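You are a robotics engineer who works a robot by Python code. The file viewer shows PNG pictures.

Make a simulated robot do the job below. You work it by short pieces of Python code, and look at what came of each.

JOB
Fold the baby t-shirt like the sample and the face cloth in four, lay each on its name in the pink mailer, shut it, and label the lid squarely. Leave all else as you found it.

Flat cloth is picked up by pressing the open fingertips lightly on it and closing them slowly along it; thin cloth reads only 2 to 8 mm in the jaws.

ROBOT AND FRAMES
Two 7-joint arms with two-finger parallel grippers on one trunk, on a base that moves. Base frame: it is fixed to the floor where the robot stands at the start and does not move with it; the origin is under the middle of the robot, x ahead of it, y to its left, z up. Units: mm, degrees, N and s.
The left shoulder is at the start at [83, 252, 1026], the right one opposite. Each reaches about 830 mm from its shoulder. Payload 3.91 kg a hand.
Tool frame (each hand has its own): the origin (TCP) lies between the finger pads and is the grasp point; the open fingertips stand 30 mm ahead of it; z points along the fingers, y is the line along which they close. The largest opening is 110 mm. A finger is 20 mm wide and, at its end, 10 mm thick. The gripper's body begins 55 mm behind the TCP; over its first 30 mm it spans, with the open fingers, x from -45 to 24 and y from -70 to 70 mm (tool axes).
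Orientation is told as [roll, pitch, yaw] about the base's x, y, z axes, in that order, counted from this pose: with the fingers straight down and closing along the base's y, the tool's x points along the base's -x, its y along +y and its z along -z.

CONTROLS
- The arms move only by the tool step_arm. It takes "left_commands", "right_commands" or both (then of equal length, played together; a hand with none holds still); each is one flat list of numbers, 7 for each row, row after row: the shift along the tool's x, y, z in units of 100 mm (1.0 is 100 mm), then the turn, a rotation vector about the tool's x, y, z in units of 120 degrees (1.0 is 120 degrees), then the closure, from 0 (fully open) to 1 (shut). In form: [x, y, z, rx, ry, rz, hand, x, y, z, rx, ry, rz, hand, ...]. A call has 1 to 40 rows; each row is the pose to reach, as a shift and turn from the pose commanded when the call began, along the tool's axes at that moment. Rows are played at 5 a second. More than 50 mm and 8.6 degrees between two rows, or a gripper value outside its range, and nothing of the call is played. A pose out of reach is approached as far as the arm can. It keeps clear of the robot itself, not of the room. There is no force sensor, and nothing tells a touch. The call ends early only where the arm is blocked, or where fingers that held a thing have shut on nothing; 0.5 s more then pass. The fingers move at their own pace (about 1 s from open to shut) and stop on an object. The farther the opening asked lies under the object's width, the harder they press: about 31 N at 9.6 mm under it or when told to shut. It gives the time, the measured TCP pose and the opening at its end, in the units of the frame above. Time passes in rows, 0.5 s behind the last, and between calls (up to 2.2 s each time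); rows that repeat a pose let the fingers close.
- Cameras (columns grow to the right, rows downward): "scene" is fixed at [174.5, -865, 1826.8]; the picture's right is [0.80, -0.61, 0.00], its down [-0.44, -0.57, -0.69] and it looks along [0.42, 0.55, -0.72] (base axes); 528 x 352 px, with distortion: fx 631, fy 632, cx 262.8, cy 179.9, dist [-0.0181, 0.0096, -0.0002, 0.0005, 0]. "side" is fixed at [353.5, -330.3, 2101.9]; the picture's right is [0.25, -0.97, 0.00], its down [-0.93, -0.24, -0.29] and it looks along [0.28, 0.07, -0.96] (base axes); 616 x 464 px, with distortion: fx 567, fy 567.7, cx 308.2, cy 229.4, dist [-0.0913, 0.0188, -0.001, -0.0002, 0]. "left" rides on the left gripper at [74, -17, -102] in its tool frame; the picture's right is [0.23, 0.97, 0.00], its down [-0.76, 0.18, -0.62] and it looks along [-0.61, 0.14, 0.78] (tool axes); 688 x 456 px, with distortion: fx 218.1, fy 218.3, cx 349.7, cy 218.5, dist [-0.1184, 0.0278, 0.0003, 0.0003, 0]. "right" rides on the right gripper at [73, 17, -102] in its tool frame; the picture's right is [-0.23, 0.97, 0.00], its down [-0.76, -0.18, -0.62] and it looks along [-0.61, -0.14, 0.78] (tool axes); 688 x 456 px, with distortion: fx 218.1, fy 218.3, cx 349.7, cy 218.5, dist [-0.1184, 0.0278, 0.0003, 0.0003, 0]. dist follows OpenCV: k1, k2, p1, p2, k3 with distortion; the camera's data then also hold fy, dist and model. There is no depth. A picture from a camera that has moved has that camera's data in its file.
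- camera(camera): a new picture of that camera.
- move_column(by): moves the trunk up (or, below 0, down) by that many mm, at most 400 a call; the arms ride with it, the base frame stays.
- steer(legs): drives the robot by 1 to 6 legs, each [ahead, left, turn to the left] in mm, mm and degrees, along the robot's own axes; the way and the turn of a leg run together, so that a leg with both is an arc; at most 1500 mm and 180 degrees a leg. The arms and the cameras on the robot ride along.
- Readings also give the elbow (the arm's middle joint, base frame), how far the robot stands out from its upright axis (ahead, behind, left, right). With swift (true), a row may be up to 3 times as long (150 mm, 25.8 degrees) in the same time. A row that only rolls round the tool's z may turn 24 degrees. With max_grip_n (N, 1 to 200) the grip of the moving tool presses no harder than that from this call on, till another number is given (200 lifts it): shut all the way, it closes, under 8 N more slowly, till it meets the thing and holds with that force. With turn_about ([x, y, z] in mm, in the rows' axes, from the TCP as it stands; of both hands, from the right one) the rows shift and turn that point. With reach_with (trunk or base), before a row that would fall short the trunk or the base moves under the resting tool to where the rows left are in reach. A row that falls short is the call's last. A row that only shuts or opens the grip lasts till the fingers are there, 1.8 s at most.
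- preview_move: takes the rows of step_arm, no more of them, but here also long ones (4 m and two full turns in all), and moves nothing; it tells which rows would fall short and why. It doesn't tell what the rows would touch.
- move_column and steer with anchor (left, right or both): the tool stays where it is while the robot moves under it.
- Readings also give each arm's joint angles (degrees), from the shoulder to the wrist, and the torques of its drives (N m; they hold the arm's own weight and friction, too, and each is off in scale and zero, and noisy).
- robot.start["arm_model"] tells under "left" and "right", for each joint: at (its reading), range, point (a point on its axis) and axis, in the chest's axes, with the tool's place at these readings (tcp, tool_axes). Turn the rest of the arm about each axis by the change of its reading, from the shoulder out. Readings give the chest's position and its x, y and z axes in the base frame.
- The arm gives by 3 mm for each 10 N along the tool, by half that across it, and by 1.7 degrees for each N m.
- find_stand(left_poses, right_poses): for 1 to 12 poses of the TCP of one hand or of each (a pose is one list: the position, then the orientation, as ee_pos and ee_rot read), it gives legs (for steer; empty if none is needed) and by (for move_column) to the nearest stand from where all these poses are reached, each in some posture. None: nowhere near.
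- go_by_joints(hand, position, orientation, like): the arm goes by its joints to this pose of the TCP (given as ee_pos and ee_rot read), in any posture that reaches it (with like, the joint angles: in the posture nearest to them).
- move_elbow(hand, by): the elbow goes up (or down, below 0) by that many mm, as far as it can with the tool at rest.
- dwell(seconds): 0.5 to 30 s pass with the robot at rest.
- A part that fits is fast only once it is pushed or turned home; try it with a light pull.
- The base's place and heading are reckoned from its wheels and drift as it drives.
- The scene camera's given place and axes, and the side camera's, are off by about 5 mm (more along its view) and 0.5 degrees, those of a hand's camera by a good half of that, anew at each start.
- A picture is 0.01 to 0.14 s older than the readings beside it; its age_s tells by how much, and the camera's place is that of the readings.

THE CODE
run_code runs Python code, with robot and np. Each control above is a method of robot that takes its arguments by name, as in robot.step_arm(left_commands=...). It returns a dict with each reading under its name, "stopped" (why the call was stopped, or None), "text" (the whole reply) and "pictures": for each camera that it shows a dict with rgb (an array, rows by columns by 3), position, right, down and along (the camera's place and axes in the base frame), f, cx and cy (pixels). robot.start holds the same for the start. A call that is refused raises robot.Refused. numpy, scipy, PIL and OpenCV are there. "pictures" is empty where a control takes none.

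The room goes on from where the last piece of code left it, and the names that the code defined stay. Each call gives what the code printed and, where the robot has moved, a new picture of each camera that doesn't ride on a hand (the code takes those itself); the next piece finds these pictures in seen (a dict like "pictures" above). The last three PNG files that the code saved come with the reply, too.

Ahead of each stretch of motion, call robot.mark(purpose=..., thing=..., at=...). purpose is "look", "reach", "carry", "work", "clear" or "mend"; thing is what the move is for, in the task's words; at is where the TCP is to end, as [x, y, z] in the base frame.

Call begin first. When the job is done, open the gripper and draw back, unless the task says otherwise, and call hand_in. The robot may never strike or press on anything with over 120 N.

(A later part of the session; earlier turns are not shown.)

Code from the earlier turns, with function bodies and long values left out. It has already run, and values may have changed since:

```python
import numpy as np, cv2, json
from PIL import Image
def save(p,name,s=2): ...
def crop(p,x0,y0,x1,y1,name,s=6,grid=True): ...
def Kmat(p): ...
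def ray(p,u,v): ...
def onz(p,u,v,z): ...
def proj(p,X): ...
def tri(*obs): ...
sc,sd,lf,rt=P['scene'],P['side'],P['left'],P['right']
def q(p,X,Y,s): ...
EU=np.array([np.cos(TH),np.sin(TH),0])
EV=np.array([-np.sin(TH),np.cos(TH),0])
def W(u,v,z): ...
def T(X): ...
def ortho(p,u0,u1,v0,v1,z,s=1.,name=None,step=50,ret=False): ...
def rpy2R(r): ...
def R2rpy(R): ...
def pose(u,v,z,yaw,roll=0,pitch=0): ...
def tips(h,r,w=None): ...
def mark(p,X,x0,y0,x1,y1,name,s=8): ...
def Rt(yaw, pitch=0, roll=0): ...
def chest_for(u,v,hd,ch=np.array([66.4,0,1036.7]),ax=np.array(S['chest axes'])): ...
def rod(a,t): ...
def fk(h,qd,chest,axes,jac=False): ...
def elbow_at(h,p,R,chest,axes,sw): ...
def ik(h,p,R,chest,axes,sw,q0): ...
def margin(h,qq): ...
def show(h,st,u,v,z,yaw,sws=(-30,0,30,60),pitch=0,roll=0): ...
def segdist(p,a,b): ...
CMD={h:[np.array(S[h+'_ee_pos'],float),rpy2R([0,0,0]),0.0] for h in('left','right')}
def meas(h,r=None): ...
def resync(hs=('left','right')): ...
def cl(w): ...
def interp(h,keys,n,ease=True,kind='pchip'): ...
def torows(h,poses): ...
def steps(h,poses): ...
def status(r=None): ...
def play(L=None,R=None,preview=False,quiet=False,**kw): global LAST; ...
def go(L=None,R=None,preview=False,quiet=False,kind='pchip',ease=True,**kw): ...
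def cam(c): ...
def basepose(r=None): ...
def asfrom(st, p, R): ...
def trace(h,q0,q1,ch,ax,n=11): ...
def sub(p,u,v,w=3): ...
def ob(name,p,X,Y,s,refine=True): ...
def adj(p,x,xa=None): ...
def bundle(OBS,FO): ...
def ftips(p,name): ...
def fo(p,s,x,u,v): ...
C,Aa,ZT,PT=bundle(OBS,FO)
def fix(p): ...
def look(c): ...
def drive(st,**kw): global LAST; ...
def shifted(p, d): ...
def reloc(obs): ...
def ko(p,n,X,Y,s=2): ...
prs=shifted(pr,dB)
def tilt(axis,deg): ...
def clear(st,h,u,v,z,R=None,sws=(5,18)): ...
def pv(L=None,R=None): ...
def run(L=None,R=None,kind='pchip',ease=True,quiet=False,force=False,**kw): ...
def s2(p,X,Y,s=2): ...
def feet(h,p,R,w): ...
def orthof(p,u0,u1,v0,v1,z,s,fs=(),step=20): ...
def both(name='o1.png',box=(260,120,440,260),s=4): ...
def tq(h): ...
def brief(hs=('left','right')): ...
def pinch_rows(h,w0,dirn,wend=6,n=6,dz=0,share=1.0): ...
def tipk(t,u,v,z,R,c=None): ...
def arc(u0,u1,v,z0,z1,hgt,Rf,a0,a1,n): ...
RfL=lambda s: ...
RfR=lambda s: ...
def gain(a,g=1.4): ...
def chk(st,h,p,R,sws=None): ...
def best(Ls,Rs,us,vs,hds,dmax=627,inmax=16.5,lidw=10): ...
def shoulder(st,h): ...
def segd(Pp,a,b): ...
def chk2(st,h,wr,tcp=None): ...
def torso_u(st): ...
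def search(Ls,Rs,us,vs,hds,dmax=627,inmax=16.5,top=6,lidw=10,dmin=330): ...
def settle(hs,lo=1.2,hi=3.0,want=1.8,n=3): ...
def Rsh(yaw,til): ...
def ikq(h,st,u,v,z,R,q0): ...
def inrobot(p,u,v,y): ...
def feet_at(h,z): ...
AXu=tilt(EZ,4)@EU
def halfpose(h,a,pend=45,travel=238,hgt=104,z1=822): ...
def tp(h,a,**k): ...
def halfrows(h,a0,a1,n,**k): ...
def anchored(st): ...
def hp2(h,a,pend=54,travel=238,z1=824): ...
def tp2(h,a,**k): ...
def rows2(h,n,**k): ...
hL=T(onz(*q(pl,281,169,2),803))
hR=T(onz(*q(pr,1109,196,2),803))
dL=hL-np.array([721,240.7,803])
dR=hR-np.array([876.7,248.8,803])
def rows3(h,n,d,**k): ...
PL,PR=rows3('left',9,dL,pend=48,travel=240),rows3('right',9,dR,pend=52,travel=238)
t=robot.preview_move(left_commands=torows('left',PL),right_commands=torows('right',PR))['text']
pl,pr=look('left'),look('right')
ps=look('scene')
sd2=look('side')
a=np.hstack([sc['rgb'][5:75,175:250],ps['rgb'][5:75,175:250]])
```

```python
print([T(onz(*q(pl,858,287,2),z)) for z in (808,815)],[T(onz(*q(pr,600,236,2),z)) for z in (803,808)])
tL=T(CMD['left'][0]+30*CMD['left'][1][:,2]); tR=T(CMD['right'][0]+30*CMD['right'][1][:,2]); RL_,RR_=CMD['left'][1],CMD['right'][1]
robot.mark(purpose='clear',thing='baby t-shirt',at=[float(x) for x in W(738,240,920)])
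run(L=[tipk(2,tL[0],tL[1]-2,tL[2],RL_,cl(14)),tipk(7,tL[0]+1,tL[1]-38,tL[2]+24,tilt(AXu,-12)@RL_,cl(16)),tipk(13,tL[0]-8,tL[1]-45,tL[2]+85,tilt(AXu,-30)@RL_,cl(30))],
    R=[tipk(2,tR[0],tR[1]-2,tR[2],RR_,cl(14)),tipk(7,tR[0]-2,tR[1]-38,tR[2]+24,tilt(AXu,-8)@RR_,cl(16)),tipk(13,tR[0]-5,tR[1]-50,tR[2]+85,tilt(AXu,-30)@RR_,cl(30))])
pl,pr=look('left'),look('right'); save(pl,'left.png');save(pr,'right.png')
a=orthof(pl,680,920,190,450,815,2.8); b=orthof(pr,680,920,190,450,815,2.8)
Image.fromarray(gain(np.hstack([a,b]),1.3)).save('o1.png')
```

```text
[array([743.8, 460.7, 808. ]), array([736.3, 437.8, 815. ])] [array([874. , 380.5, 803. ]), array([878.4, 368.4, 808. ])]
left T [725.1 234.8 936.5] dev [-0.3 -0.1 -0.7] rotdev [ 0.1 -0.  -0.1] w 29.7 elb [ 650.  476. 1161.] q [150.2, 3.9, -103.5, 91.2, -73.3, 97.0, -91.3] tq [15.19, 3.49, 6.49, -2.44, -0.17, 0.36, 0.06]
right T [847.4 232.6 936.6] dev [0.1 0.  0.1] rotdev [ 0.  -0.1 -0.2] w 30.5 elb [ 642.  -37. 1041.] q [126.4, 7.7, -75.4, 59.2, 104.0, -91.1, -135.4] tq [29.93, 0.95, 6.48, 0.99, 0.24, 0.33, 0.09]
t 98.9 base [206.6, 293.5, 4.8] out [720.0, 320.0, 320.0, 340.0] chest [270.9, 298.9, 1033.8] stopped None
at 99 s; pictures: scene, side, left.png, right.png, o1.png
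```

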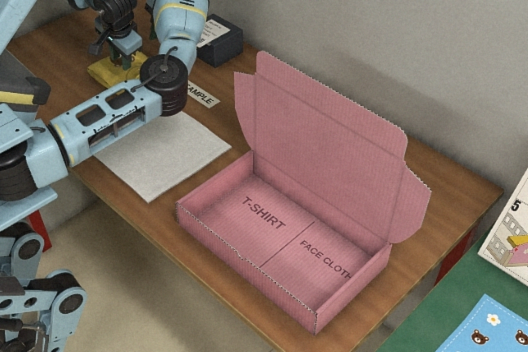

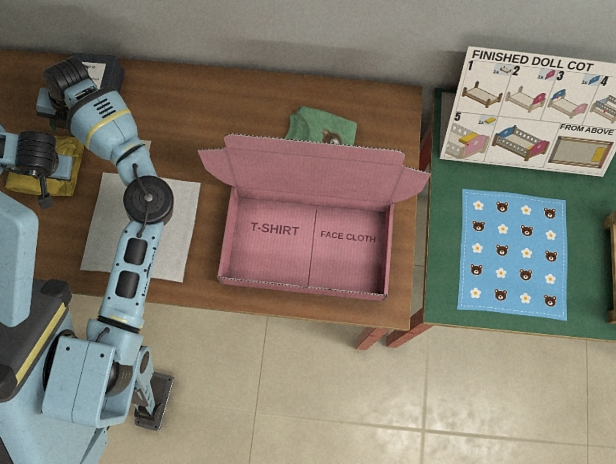

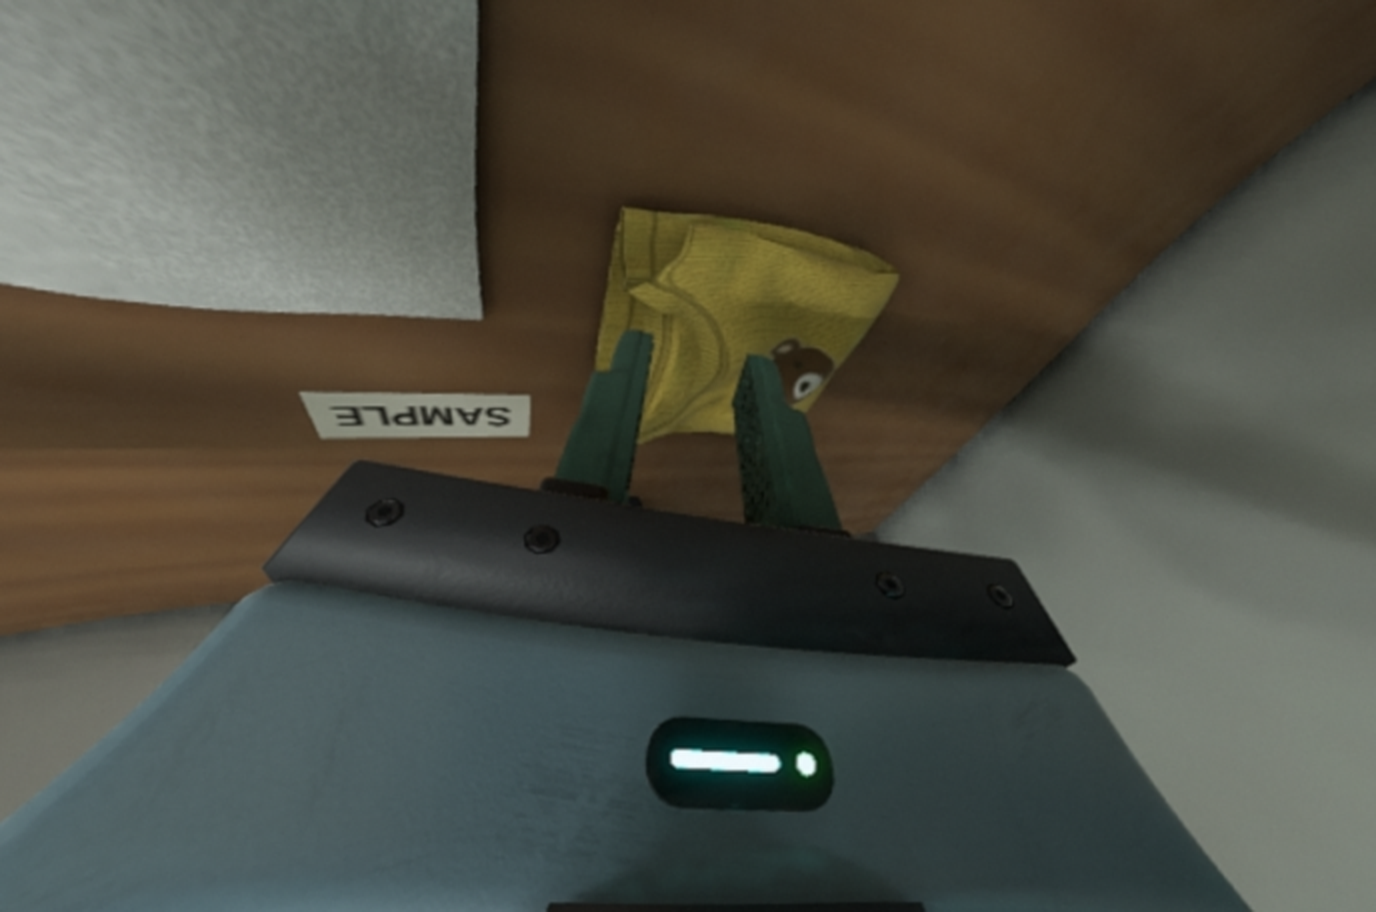

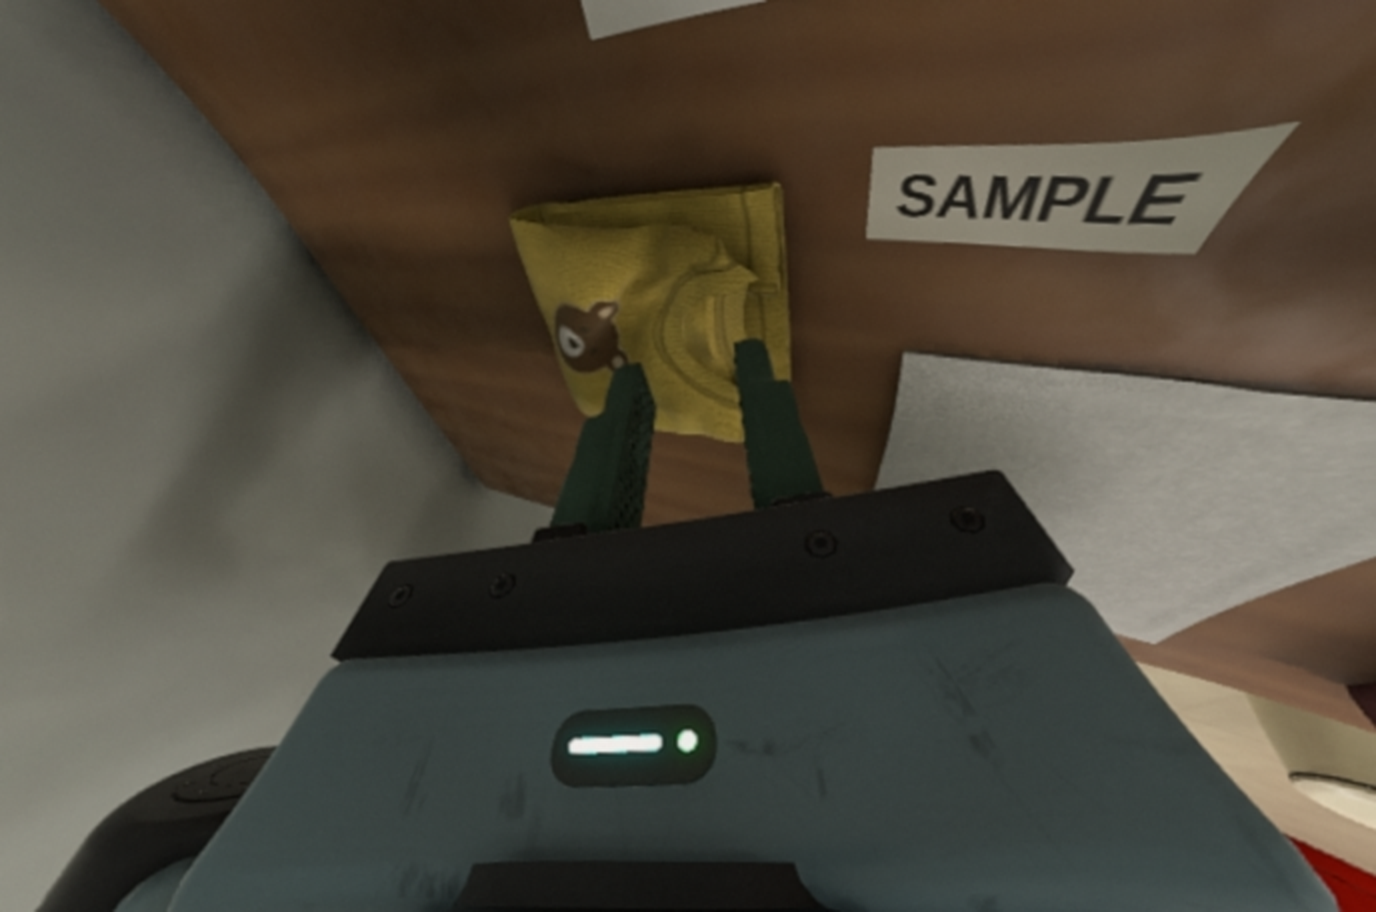

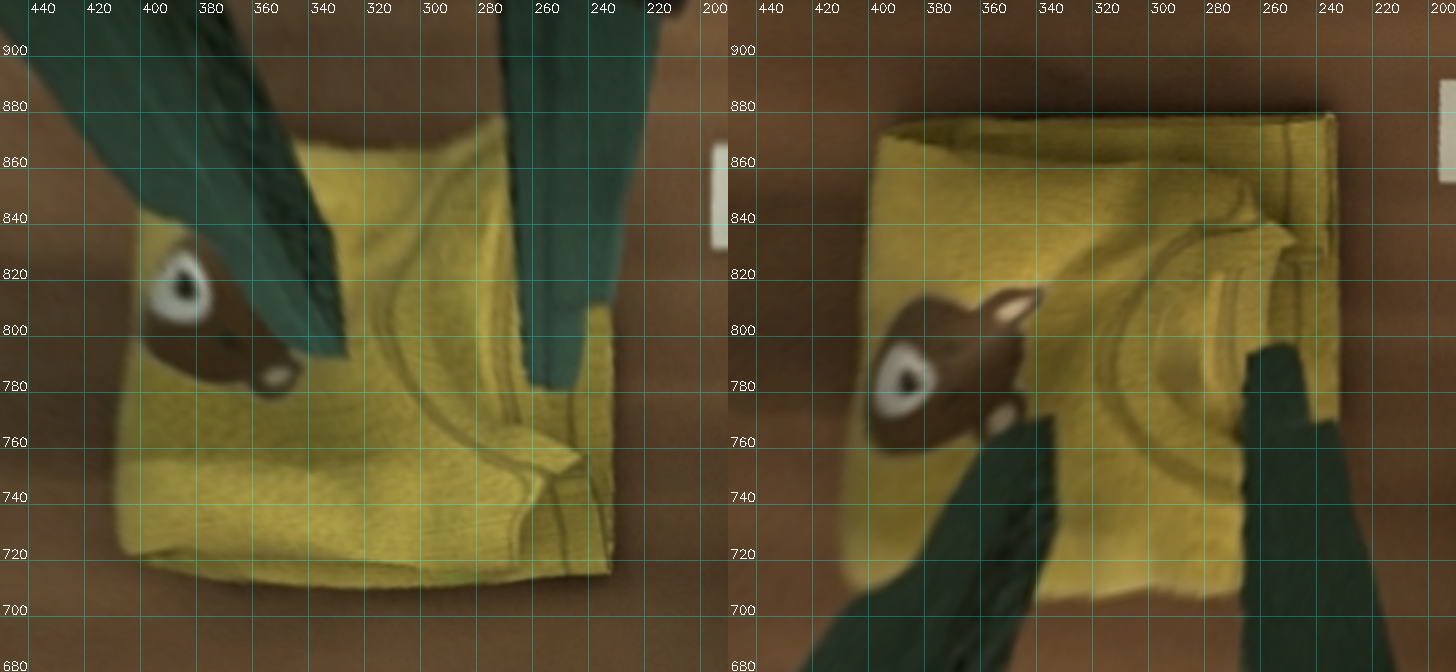

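```python
for n,a,b in [('nose',(805,385),(572,343)),('near ear',(784,349),(619,362)),('neckline',(726,350),(651,318)),('near fold corner',(898,274),(590,416))]:
    X,e=tri(q(pl,*a,2),q(pr,*b,2)); print(n,T(X),e)
sdf=fix(sd)
for n,a,b in [('sample ear',(325.3,131.8),(1,249.5)),('neck corner',(289.5,115.8),(88.5,257.5)),('shoulder',(302,105.5),(84,269.5))]:
    X,e=tri((sdf,*a),(prs,*b)); print(n,T(X),e)
crop(look('side'),0,110,110,210,'c1.png',8); crop(look('scene'),70,30,180,120,'c2.png',8)
```

```text
nose [799.1 364.8 835.3] [0.4, 0.4]
near ear [778.8 342.5 825.3] [0.1, 0.1]
neckline [800.3 320.5 803.4] [2.6, 2.6]
near fold corner [718.3 393.2 823.4] [1.4, 1.4]
sample ear [ 948.3 -368.8  814.9] [1.5, 1.5]
neck corner [ 988.9 -273.5  805.5] [0.9, 0.9]
shoulder [1017.2 -302.6  812.4] [1.5, 1.5]
at 99 s; pictures: c1.png, c2.png
```

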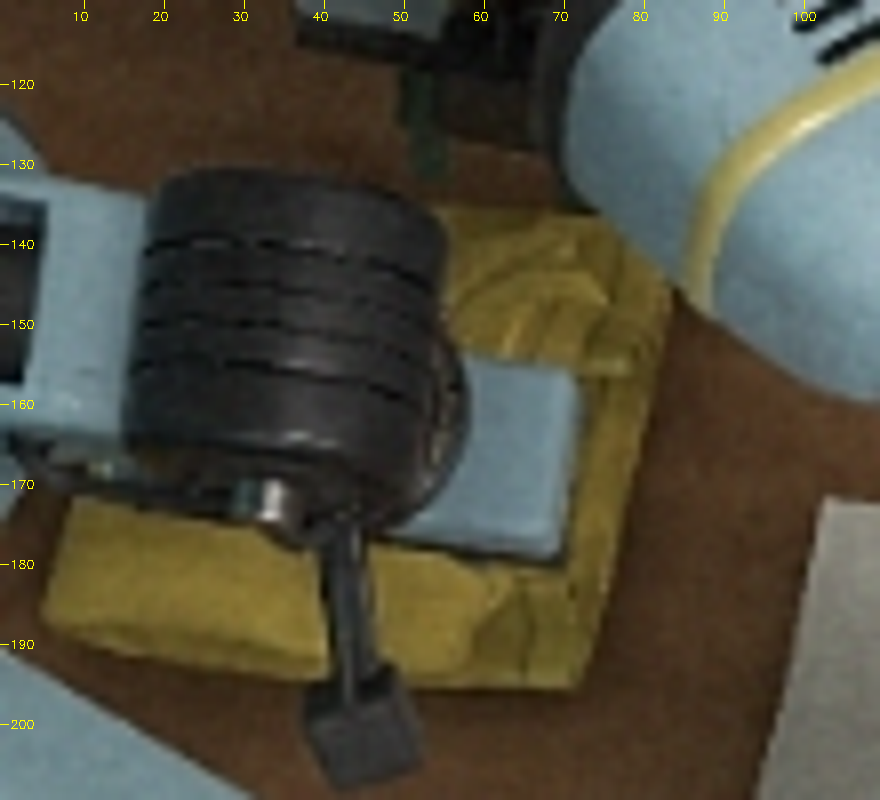

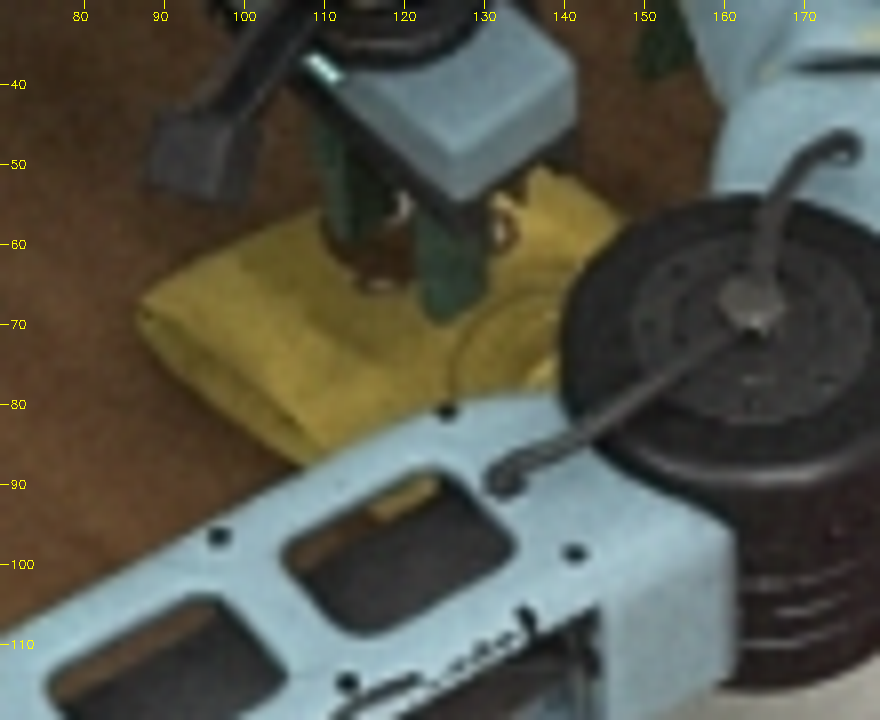

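```python
robot.mark(purpose='reach',thing='face cloth',at=[float(x) for x in W(664,141,832)])
drive((108,60,0))
C0={c:look(c) for c in('left','right')}
run(L=[tipk(7,610,125,890,tilt(EV,-6)@Rt(45),cl(34)),tipk(15,664,141,838,Rt(90),cl(34))],
    R=[tipk(7,705,5,890,Rt(140),cl(34)),tipk(15,662,-39,838,Rt(90),cl(34))])
pl,pr=look('left'),look('right'); save(pl,'left.png');save(pr,'right.png')
a=orthof(pl,510,820,-100,210,802,2.3,feet_at('left',0)); b=orthof(pr,510,820,-100,210,801,2.3,feet_at('right',0))
Image.fromarray(np.hstack([a,b])).save('o1.png')
```

```text
leg [-134. -204.] 3.9
left T [584.4  70.4 937.1] dev [0. 0. 0.] rotdev [0. 0. 0.] w 29.7 elb [ 494.  306. 1161.] q [150.2, 3.8, -103.5, 91.0, -73.3, 97.1, -91.4] tq [14.62, 3.04, 6.39, -2.71, -0.07, 0.43, 0.03]
right T [706.4  75.5 936.3] dev [0. 0. 0.] rotdev [0. 0. 0.] w 30.5 elb [ 518. -208. 1041.] q [126.3, 7.8, -75.4, 59.2, 104.0, -91.1, -135.5] tq [31.08, 0.4, 5.76, 1.05, 0.18, 0.34, 0.17]
t 101.6 base [94.2, 79.2, 8.0] out [720.0, 320.0, 320.0, 350.0] chest [159.9, 88.9, 1034.0] stopped None
stand [105.1  64.    0. ] -0.6999999999999993
left T [664.  140.8 867.7] dev [ 0.  -0.2 -0.3] rotdev [-0.1  0.1  0.1] w 32.7 elb [ 501.  397. 1113.] q [142.5, 19.5, -109.7, 86.8, -71.9, 77.9, -27.0] tq [16.43, 0.28, 7.2, -2.14, 0.16, 0.19, -0.04]
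right T [661.9 -39.  867.5] dev [-0.1  0.  -0.5] rotdev [-0.1 -0.   0.1] w 33.5 elb [ 499. -301. 1044.] q [128.3, 24.3, -89.4, 88.6, 93.3, -92.4, -26.3] tq [27.42, 0.68, 6.89, 0.01, -0.05, 0.09, 0.07]
t 105.6 base [94.1, 78.9, 8.0] out [620.0, 320.0, 420.0, 430.0] chest [159.8, 89.0, 1034.0] stopped None
at 106 s; pictures: scene, side, left.png, right.png, o1.png
```

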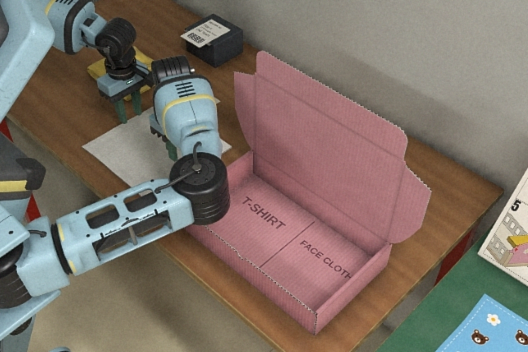

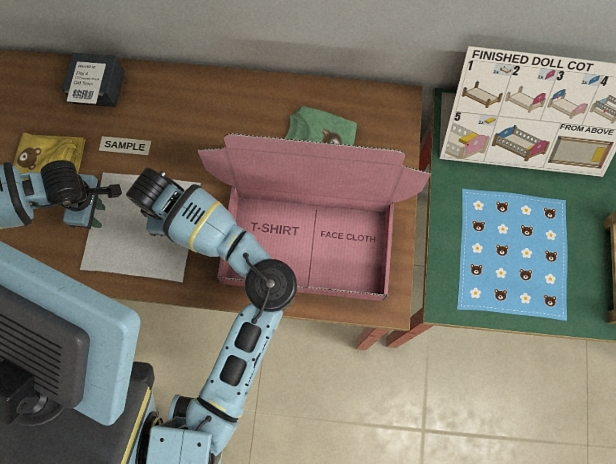

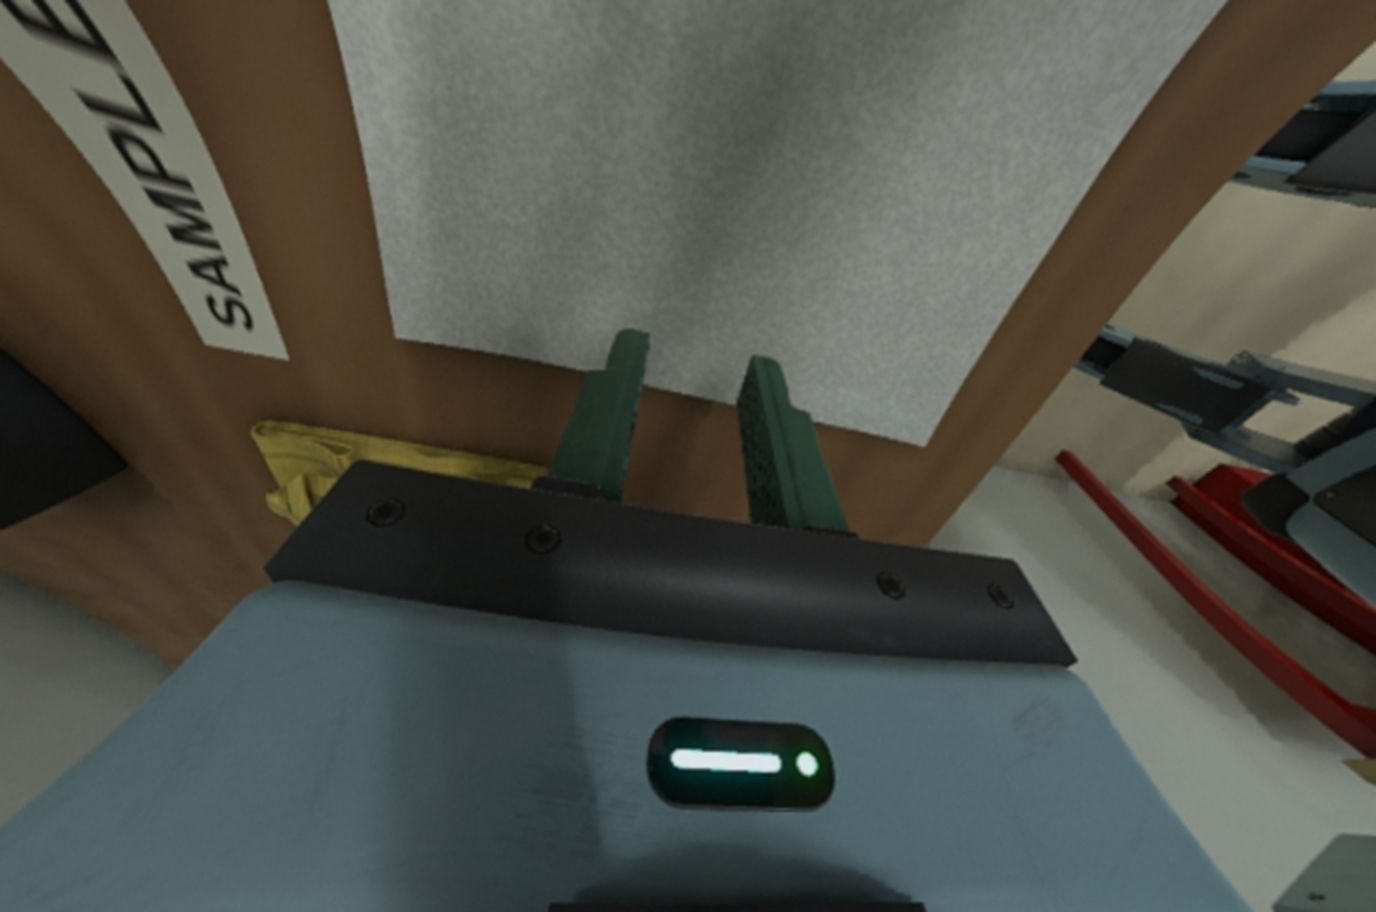

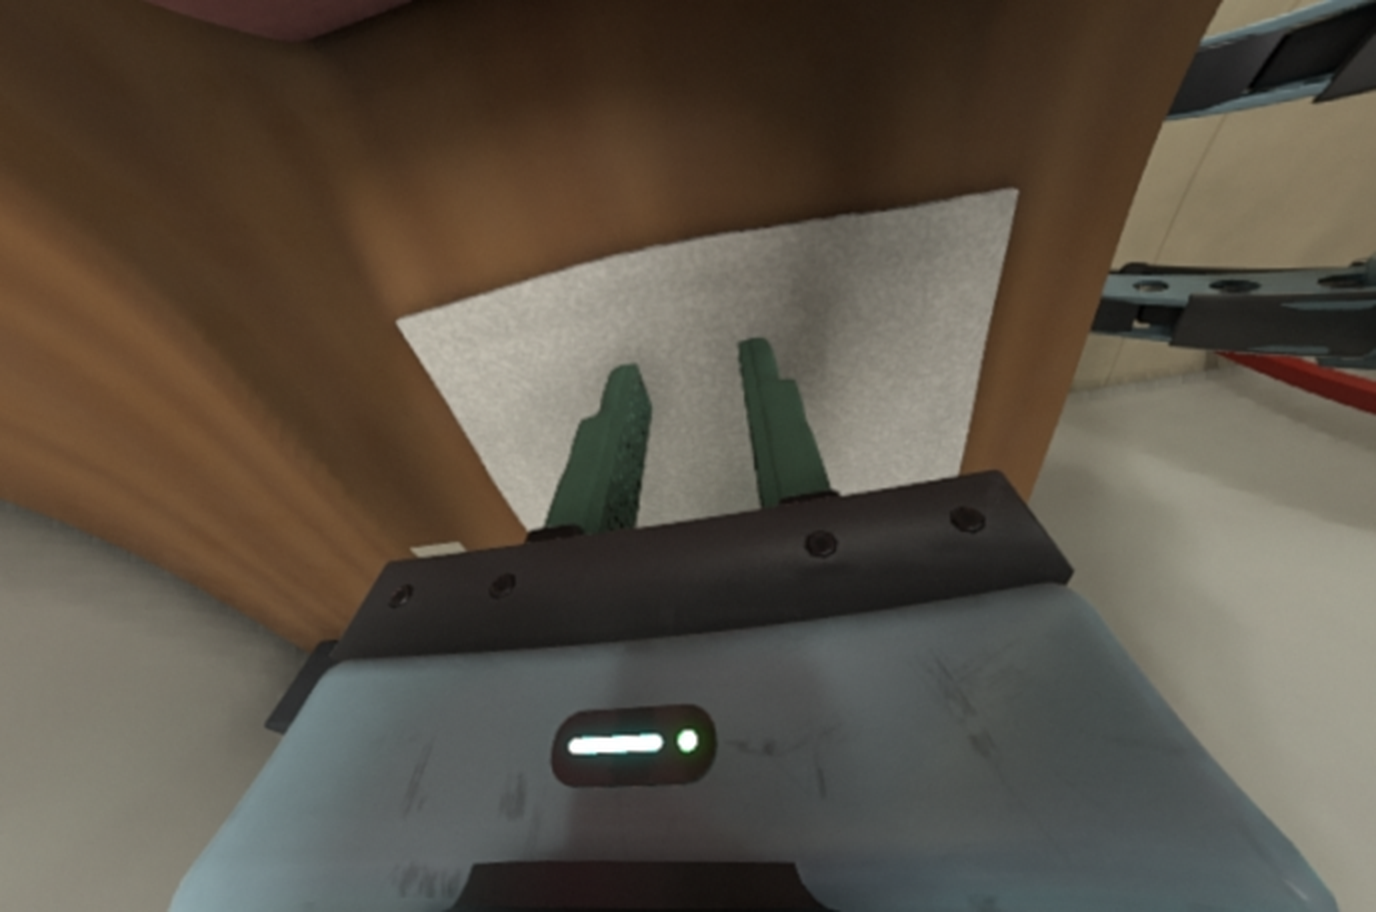

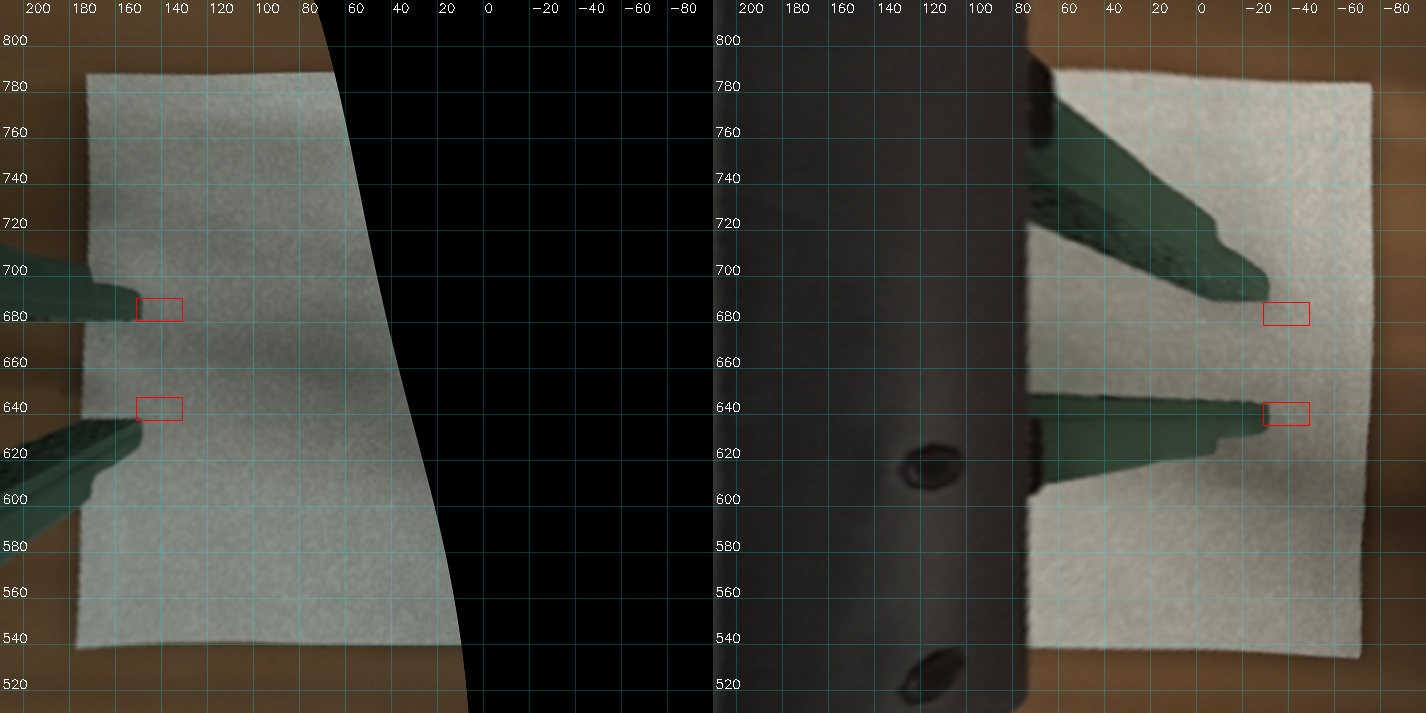

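```python
run(L=[(4,W(664,141,838),None,None),(7,W(664,141,830.3),None,None)],R=[(4,W(659.7,-39,836),None,None),(7,W(659.7,-39,828.6),None,None)])
settle(('left','right'),lo=1.3,hi=3.2,want=2.0)
robot.mark(purpose='work',thing='face cloth: fold in half',at=[float(x) for x in W(590,141,840)])
play(pinch_rows('left',33,EU*0,n=5)[1:-1],pinch_rows('right',33,EU*0,n=5)[1:-1])
both(box=(260,100,440,240));
```

```text
left T [664.  140.4 832.5] dev [ 0.  -0.6  2.2] rotdev [-0.1 -0.1  0. ] w 32.7 elb [ 507.  396. 1095.] q [139.3, 19.2, -111.3, 87.1, -74.7, 74.7, -26.2] tq [14.88, 0.34, 5.86, -1.36, 0.06, 0.1, 0.02]
right T [660.  -38.5 831.2] dev [0.3 0.5 2.6] rotdev [-0.1 -0.1  0.2] w 33.5 elb [ 500. -302. 1028.] q [125.7, 24.5, -92.0, 89.4, 91.0, -88.5, -25.9] tq [23.81, 0.16, 5.67, 0.31, 0.06, -0.04, 0.05]
t 107.4 base [94.1, 78.9, 8.0] out [620.0, 320.0, 410.0, 430.0] chest [159.2, 88.7, 1034.2] stopped None
left T [663.9 140.1 832.4] dev [-0.1 -0.9  2.1] rotdev [ 0.2 -0.1 -0. ] w 3.8 elb [ 506.  395. 1095.] q [139.3, 19.0, -111.4, 87.0, -74.8, 75.0, -26.2] tq [15.2, 0.39, 5.84, -1.32, 0.13, 0.11, 0.02]
right T [660.  -38.3 831.1] dev [0.3 0.7 2.5] rotdev [ 0.2  0.  -0.2] w 5.1 elb [ 500. -302. 1028.] q [125.6, 24.6, -91.8, 89.3, 91.1, -88.5, -25.6] tq [23.37, 0.3, 5.19, 0.24, 0.06, -0.07, 0.07]
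t 114.4 base [94.1, 78.9, 8.0] out [620.0, 320.0, 410.0, 430.0] chest [159.2, 88.8, 1034.1] stopped None
at 114 s; pictures: scene, side, o1.png
```

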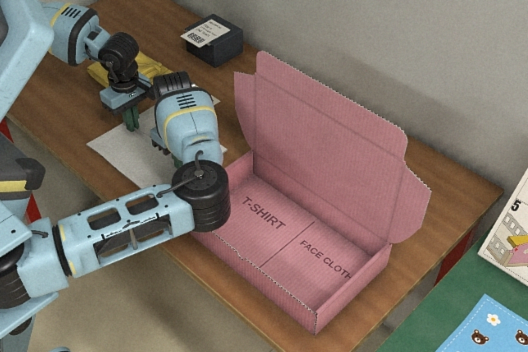

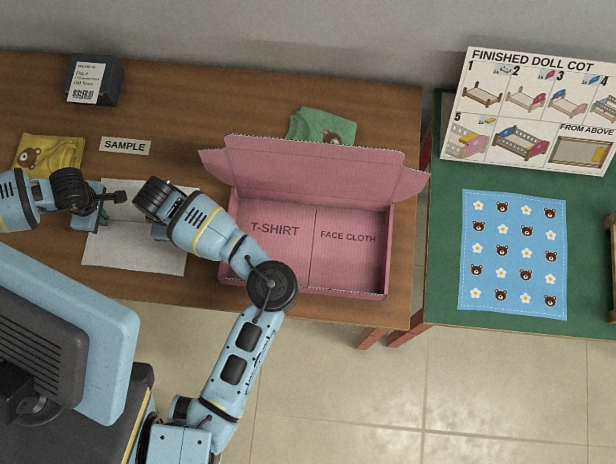

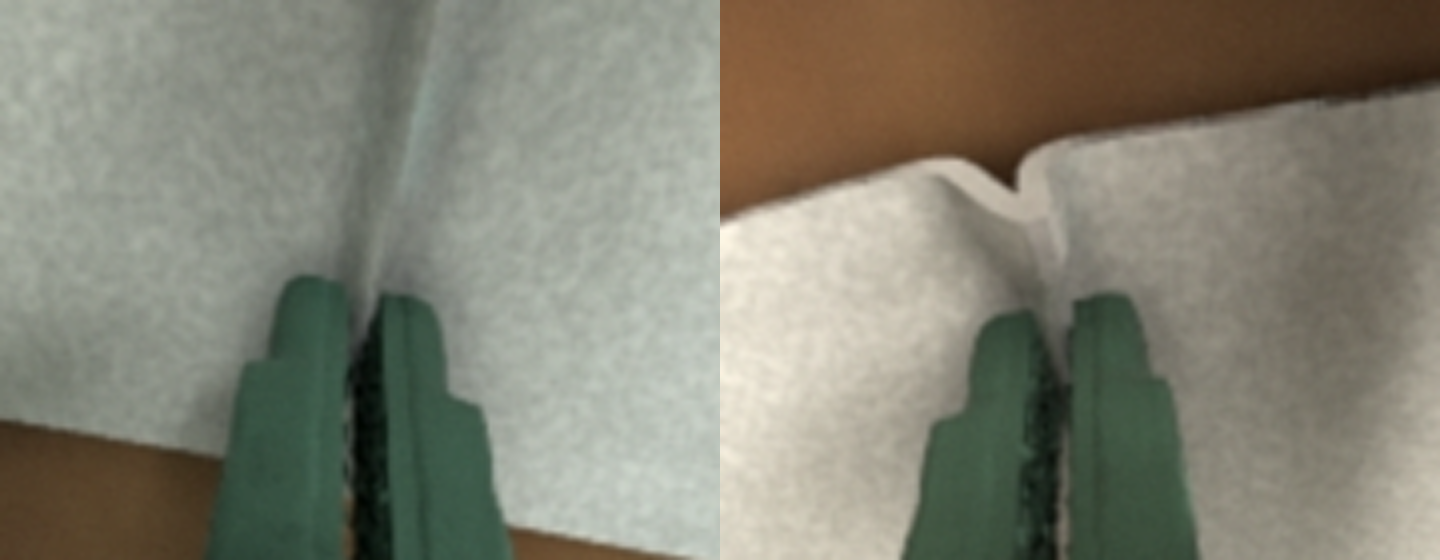

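```python
def pit(a): return tilt(EV,-a)@Rt(90)
run(L=[tipk(5,668,141,860,pit(0),1),tipk(11,690,141,926,pit(8),1)],R=[tipk(5,664,-39,859,pit(0),1),tipk(11,686,-39,925,pit(8),1)])
pl,pr=look('left'),look('right'); save(pl,'left.png');save(pr,'right.png'); crop(look('scene'),70,60,250,220,'c1.png',6)
```

```text
left T [685.5 140.5 955.8] dev [-0.3 -0.5  0.1] rotdev [-0.2 -0.1 -0.2] w 3.8 elb [ 486.  397. 1155.] q [150.0, 19.5, -106.4, 84.4, -72.4, 81.5, -28.4] tq [16.45, 1.49, 6.52, -2.54, -0.23, 0.08, -0.01]
right T [681.9 -38.7 954.3] dev [ 0.1  0.3 -0.4] rotdev [-0.1 -0.1  0. ] w 4.9 elb [ 495. -297. 1090.] q [136.4, 23.6, -86.6, 86.6, 93.2, -95.1, -27.2] tq [28.5, 0.33, 6.7, -0.47, -0.18, -0.05, 0.12]
t 117.1 base [94.1, 78.9, 8.0] out [630.0, 320.0, 410.0, 420.0] chest [159.6, 88.8, 1034.6] stopped None
at 118 s; pictures: scene, side, left.png, right.png, c1.png
```

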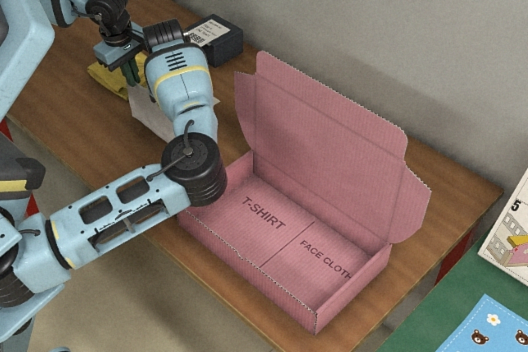

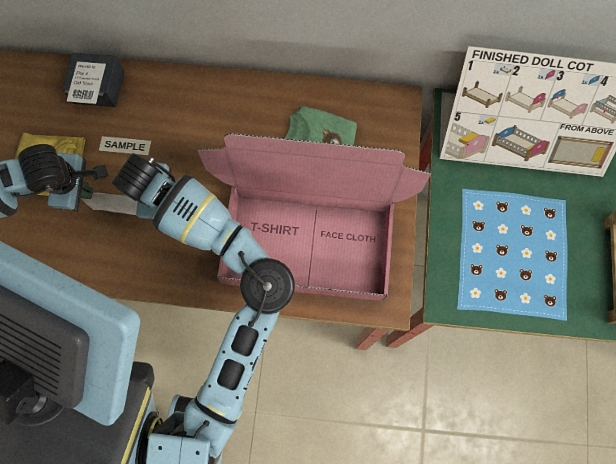

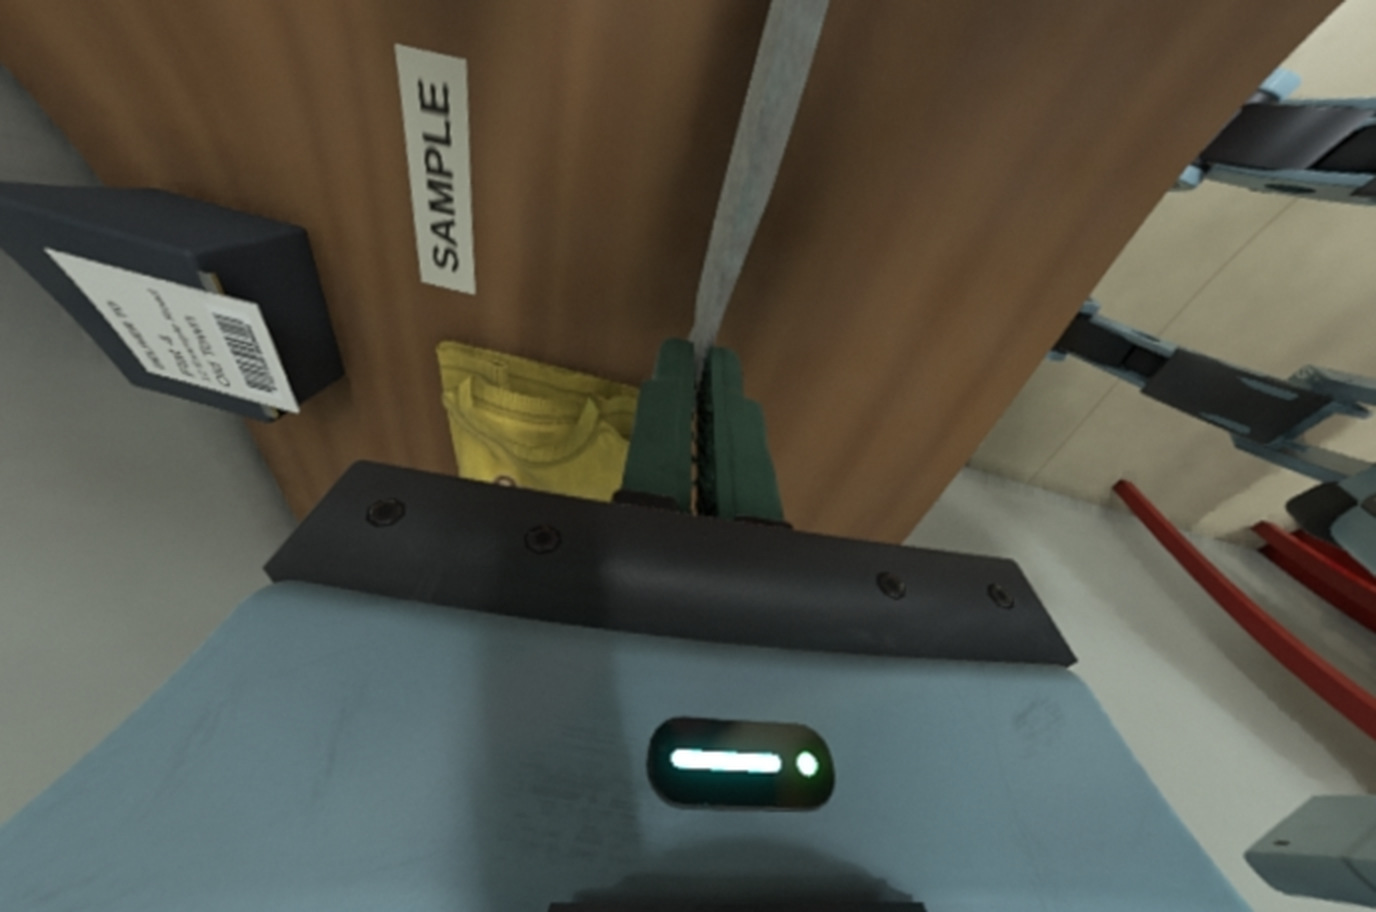

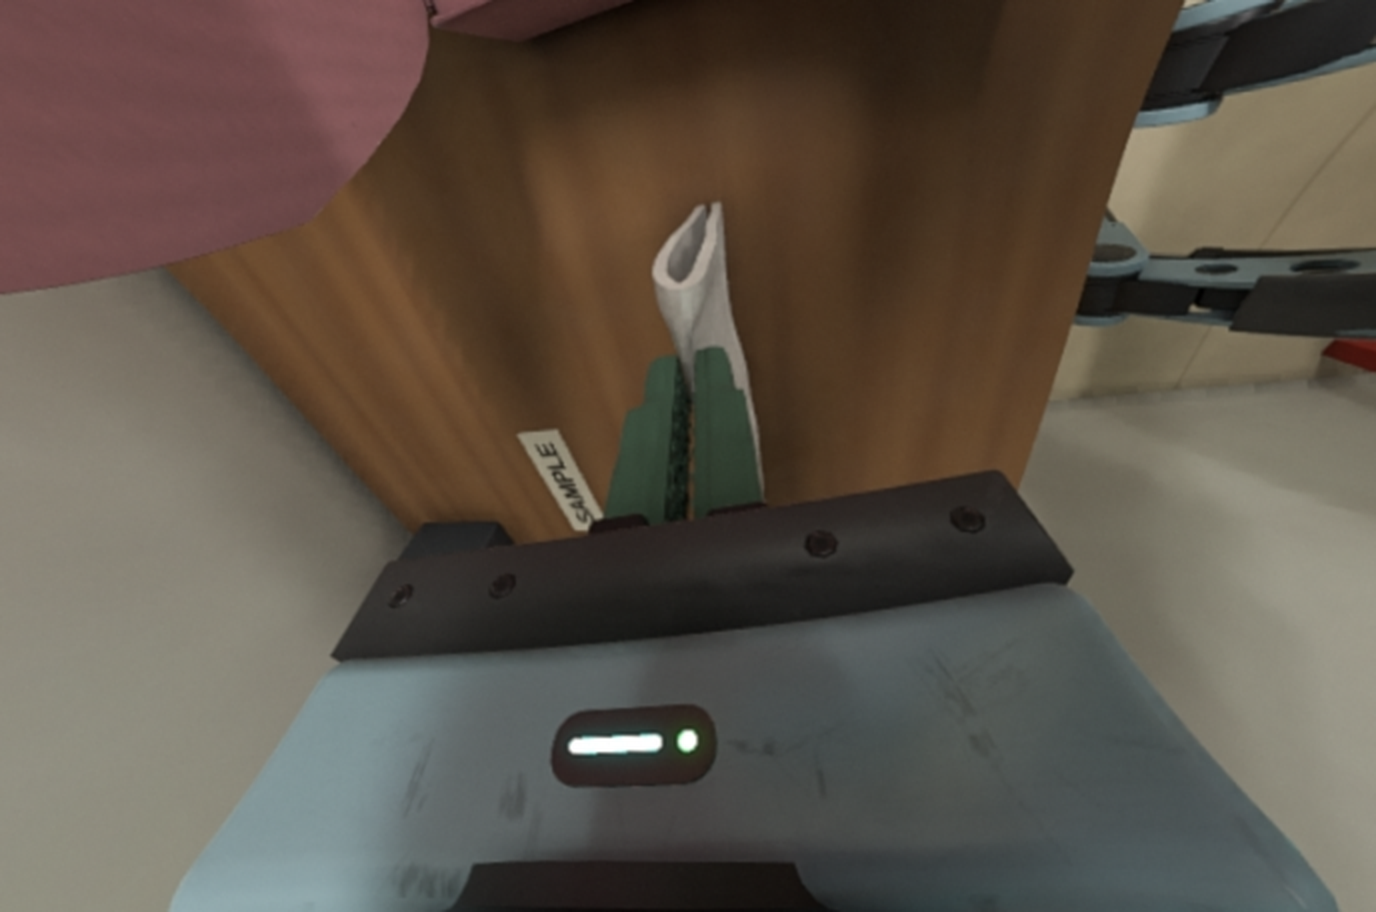

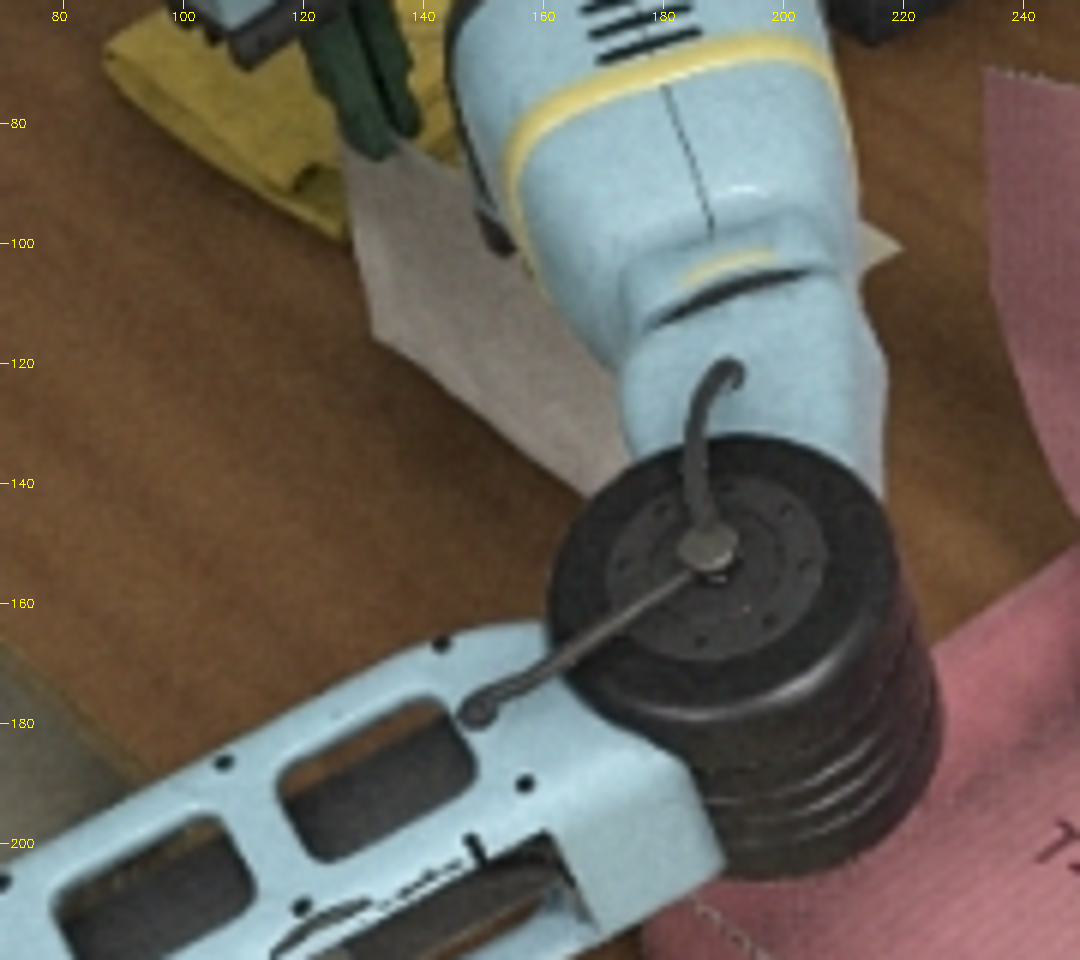

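```python
def lay(du,v,dz): return [tipk(3,674+du,v,908+dz,pit(14),1),tipk(6,648+du,v,896+dz,pit(21),1),tipk(11,600+du,v,852+dz,pit(33),1),tipk(16,566+du,v,813+dz,pit(40),1)]
run(L=lay(0,141,0),R=lay(-4,-39,-1))
pl,pr=look('left'),look('right'); save(pl,'left.png');save(pr,'right.png')
```

```text
left T [547.1 140.6 835.9] dev [ 0.4 -0.4 -0.1] rotdev [-0.1  0.2 -0.2] w 3.5 elb [ 495.  405. 1127.] q [146.1, 20.5, -118.2, 136.2, -127.2, 80.5, 33.5] tq [11.97, 1.3, 5.56, -0.6, -0.41, 0.45, 0.0]
right T [543.3 -38.9 835.4] dev [0.6 0.1 0.4] rotdev [-0.   0.3  0.1] w 4.6 elb [ 485. -337. 1034.] q [128.0, 30.9, -102.5, 138.8, 46.3, -93.8, 19.3] tq [20.09, -0.12, 6.09, 0.47, -0.38, -0.29, 0.02]
t 121.5 base [94.1, 78.9, 8.0] out [470.0, 320.0, 420.0, 460.0] chest [159.9, 89.0, 1033.6] stopped None
at 121 s; pictures: scene, side, left.png, right.png
```

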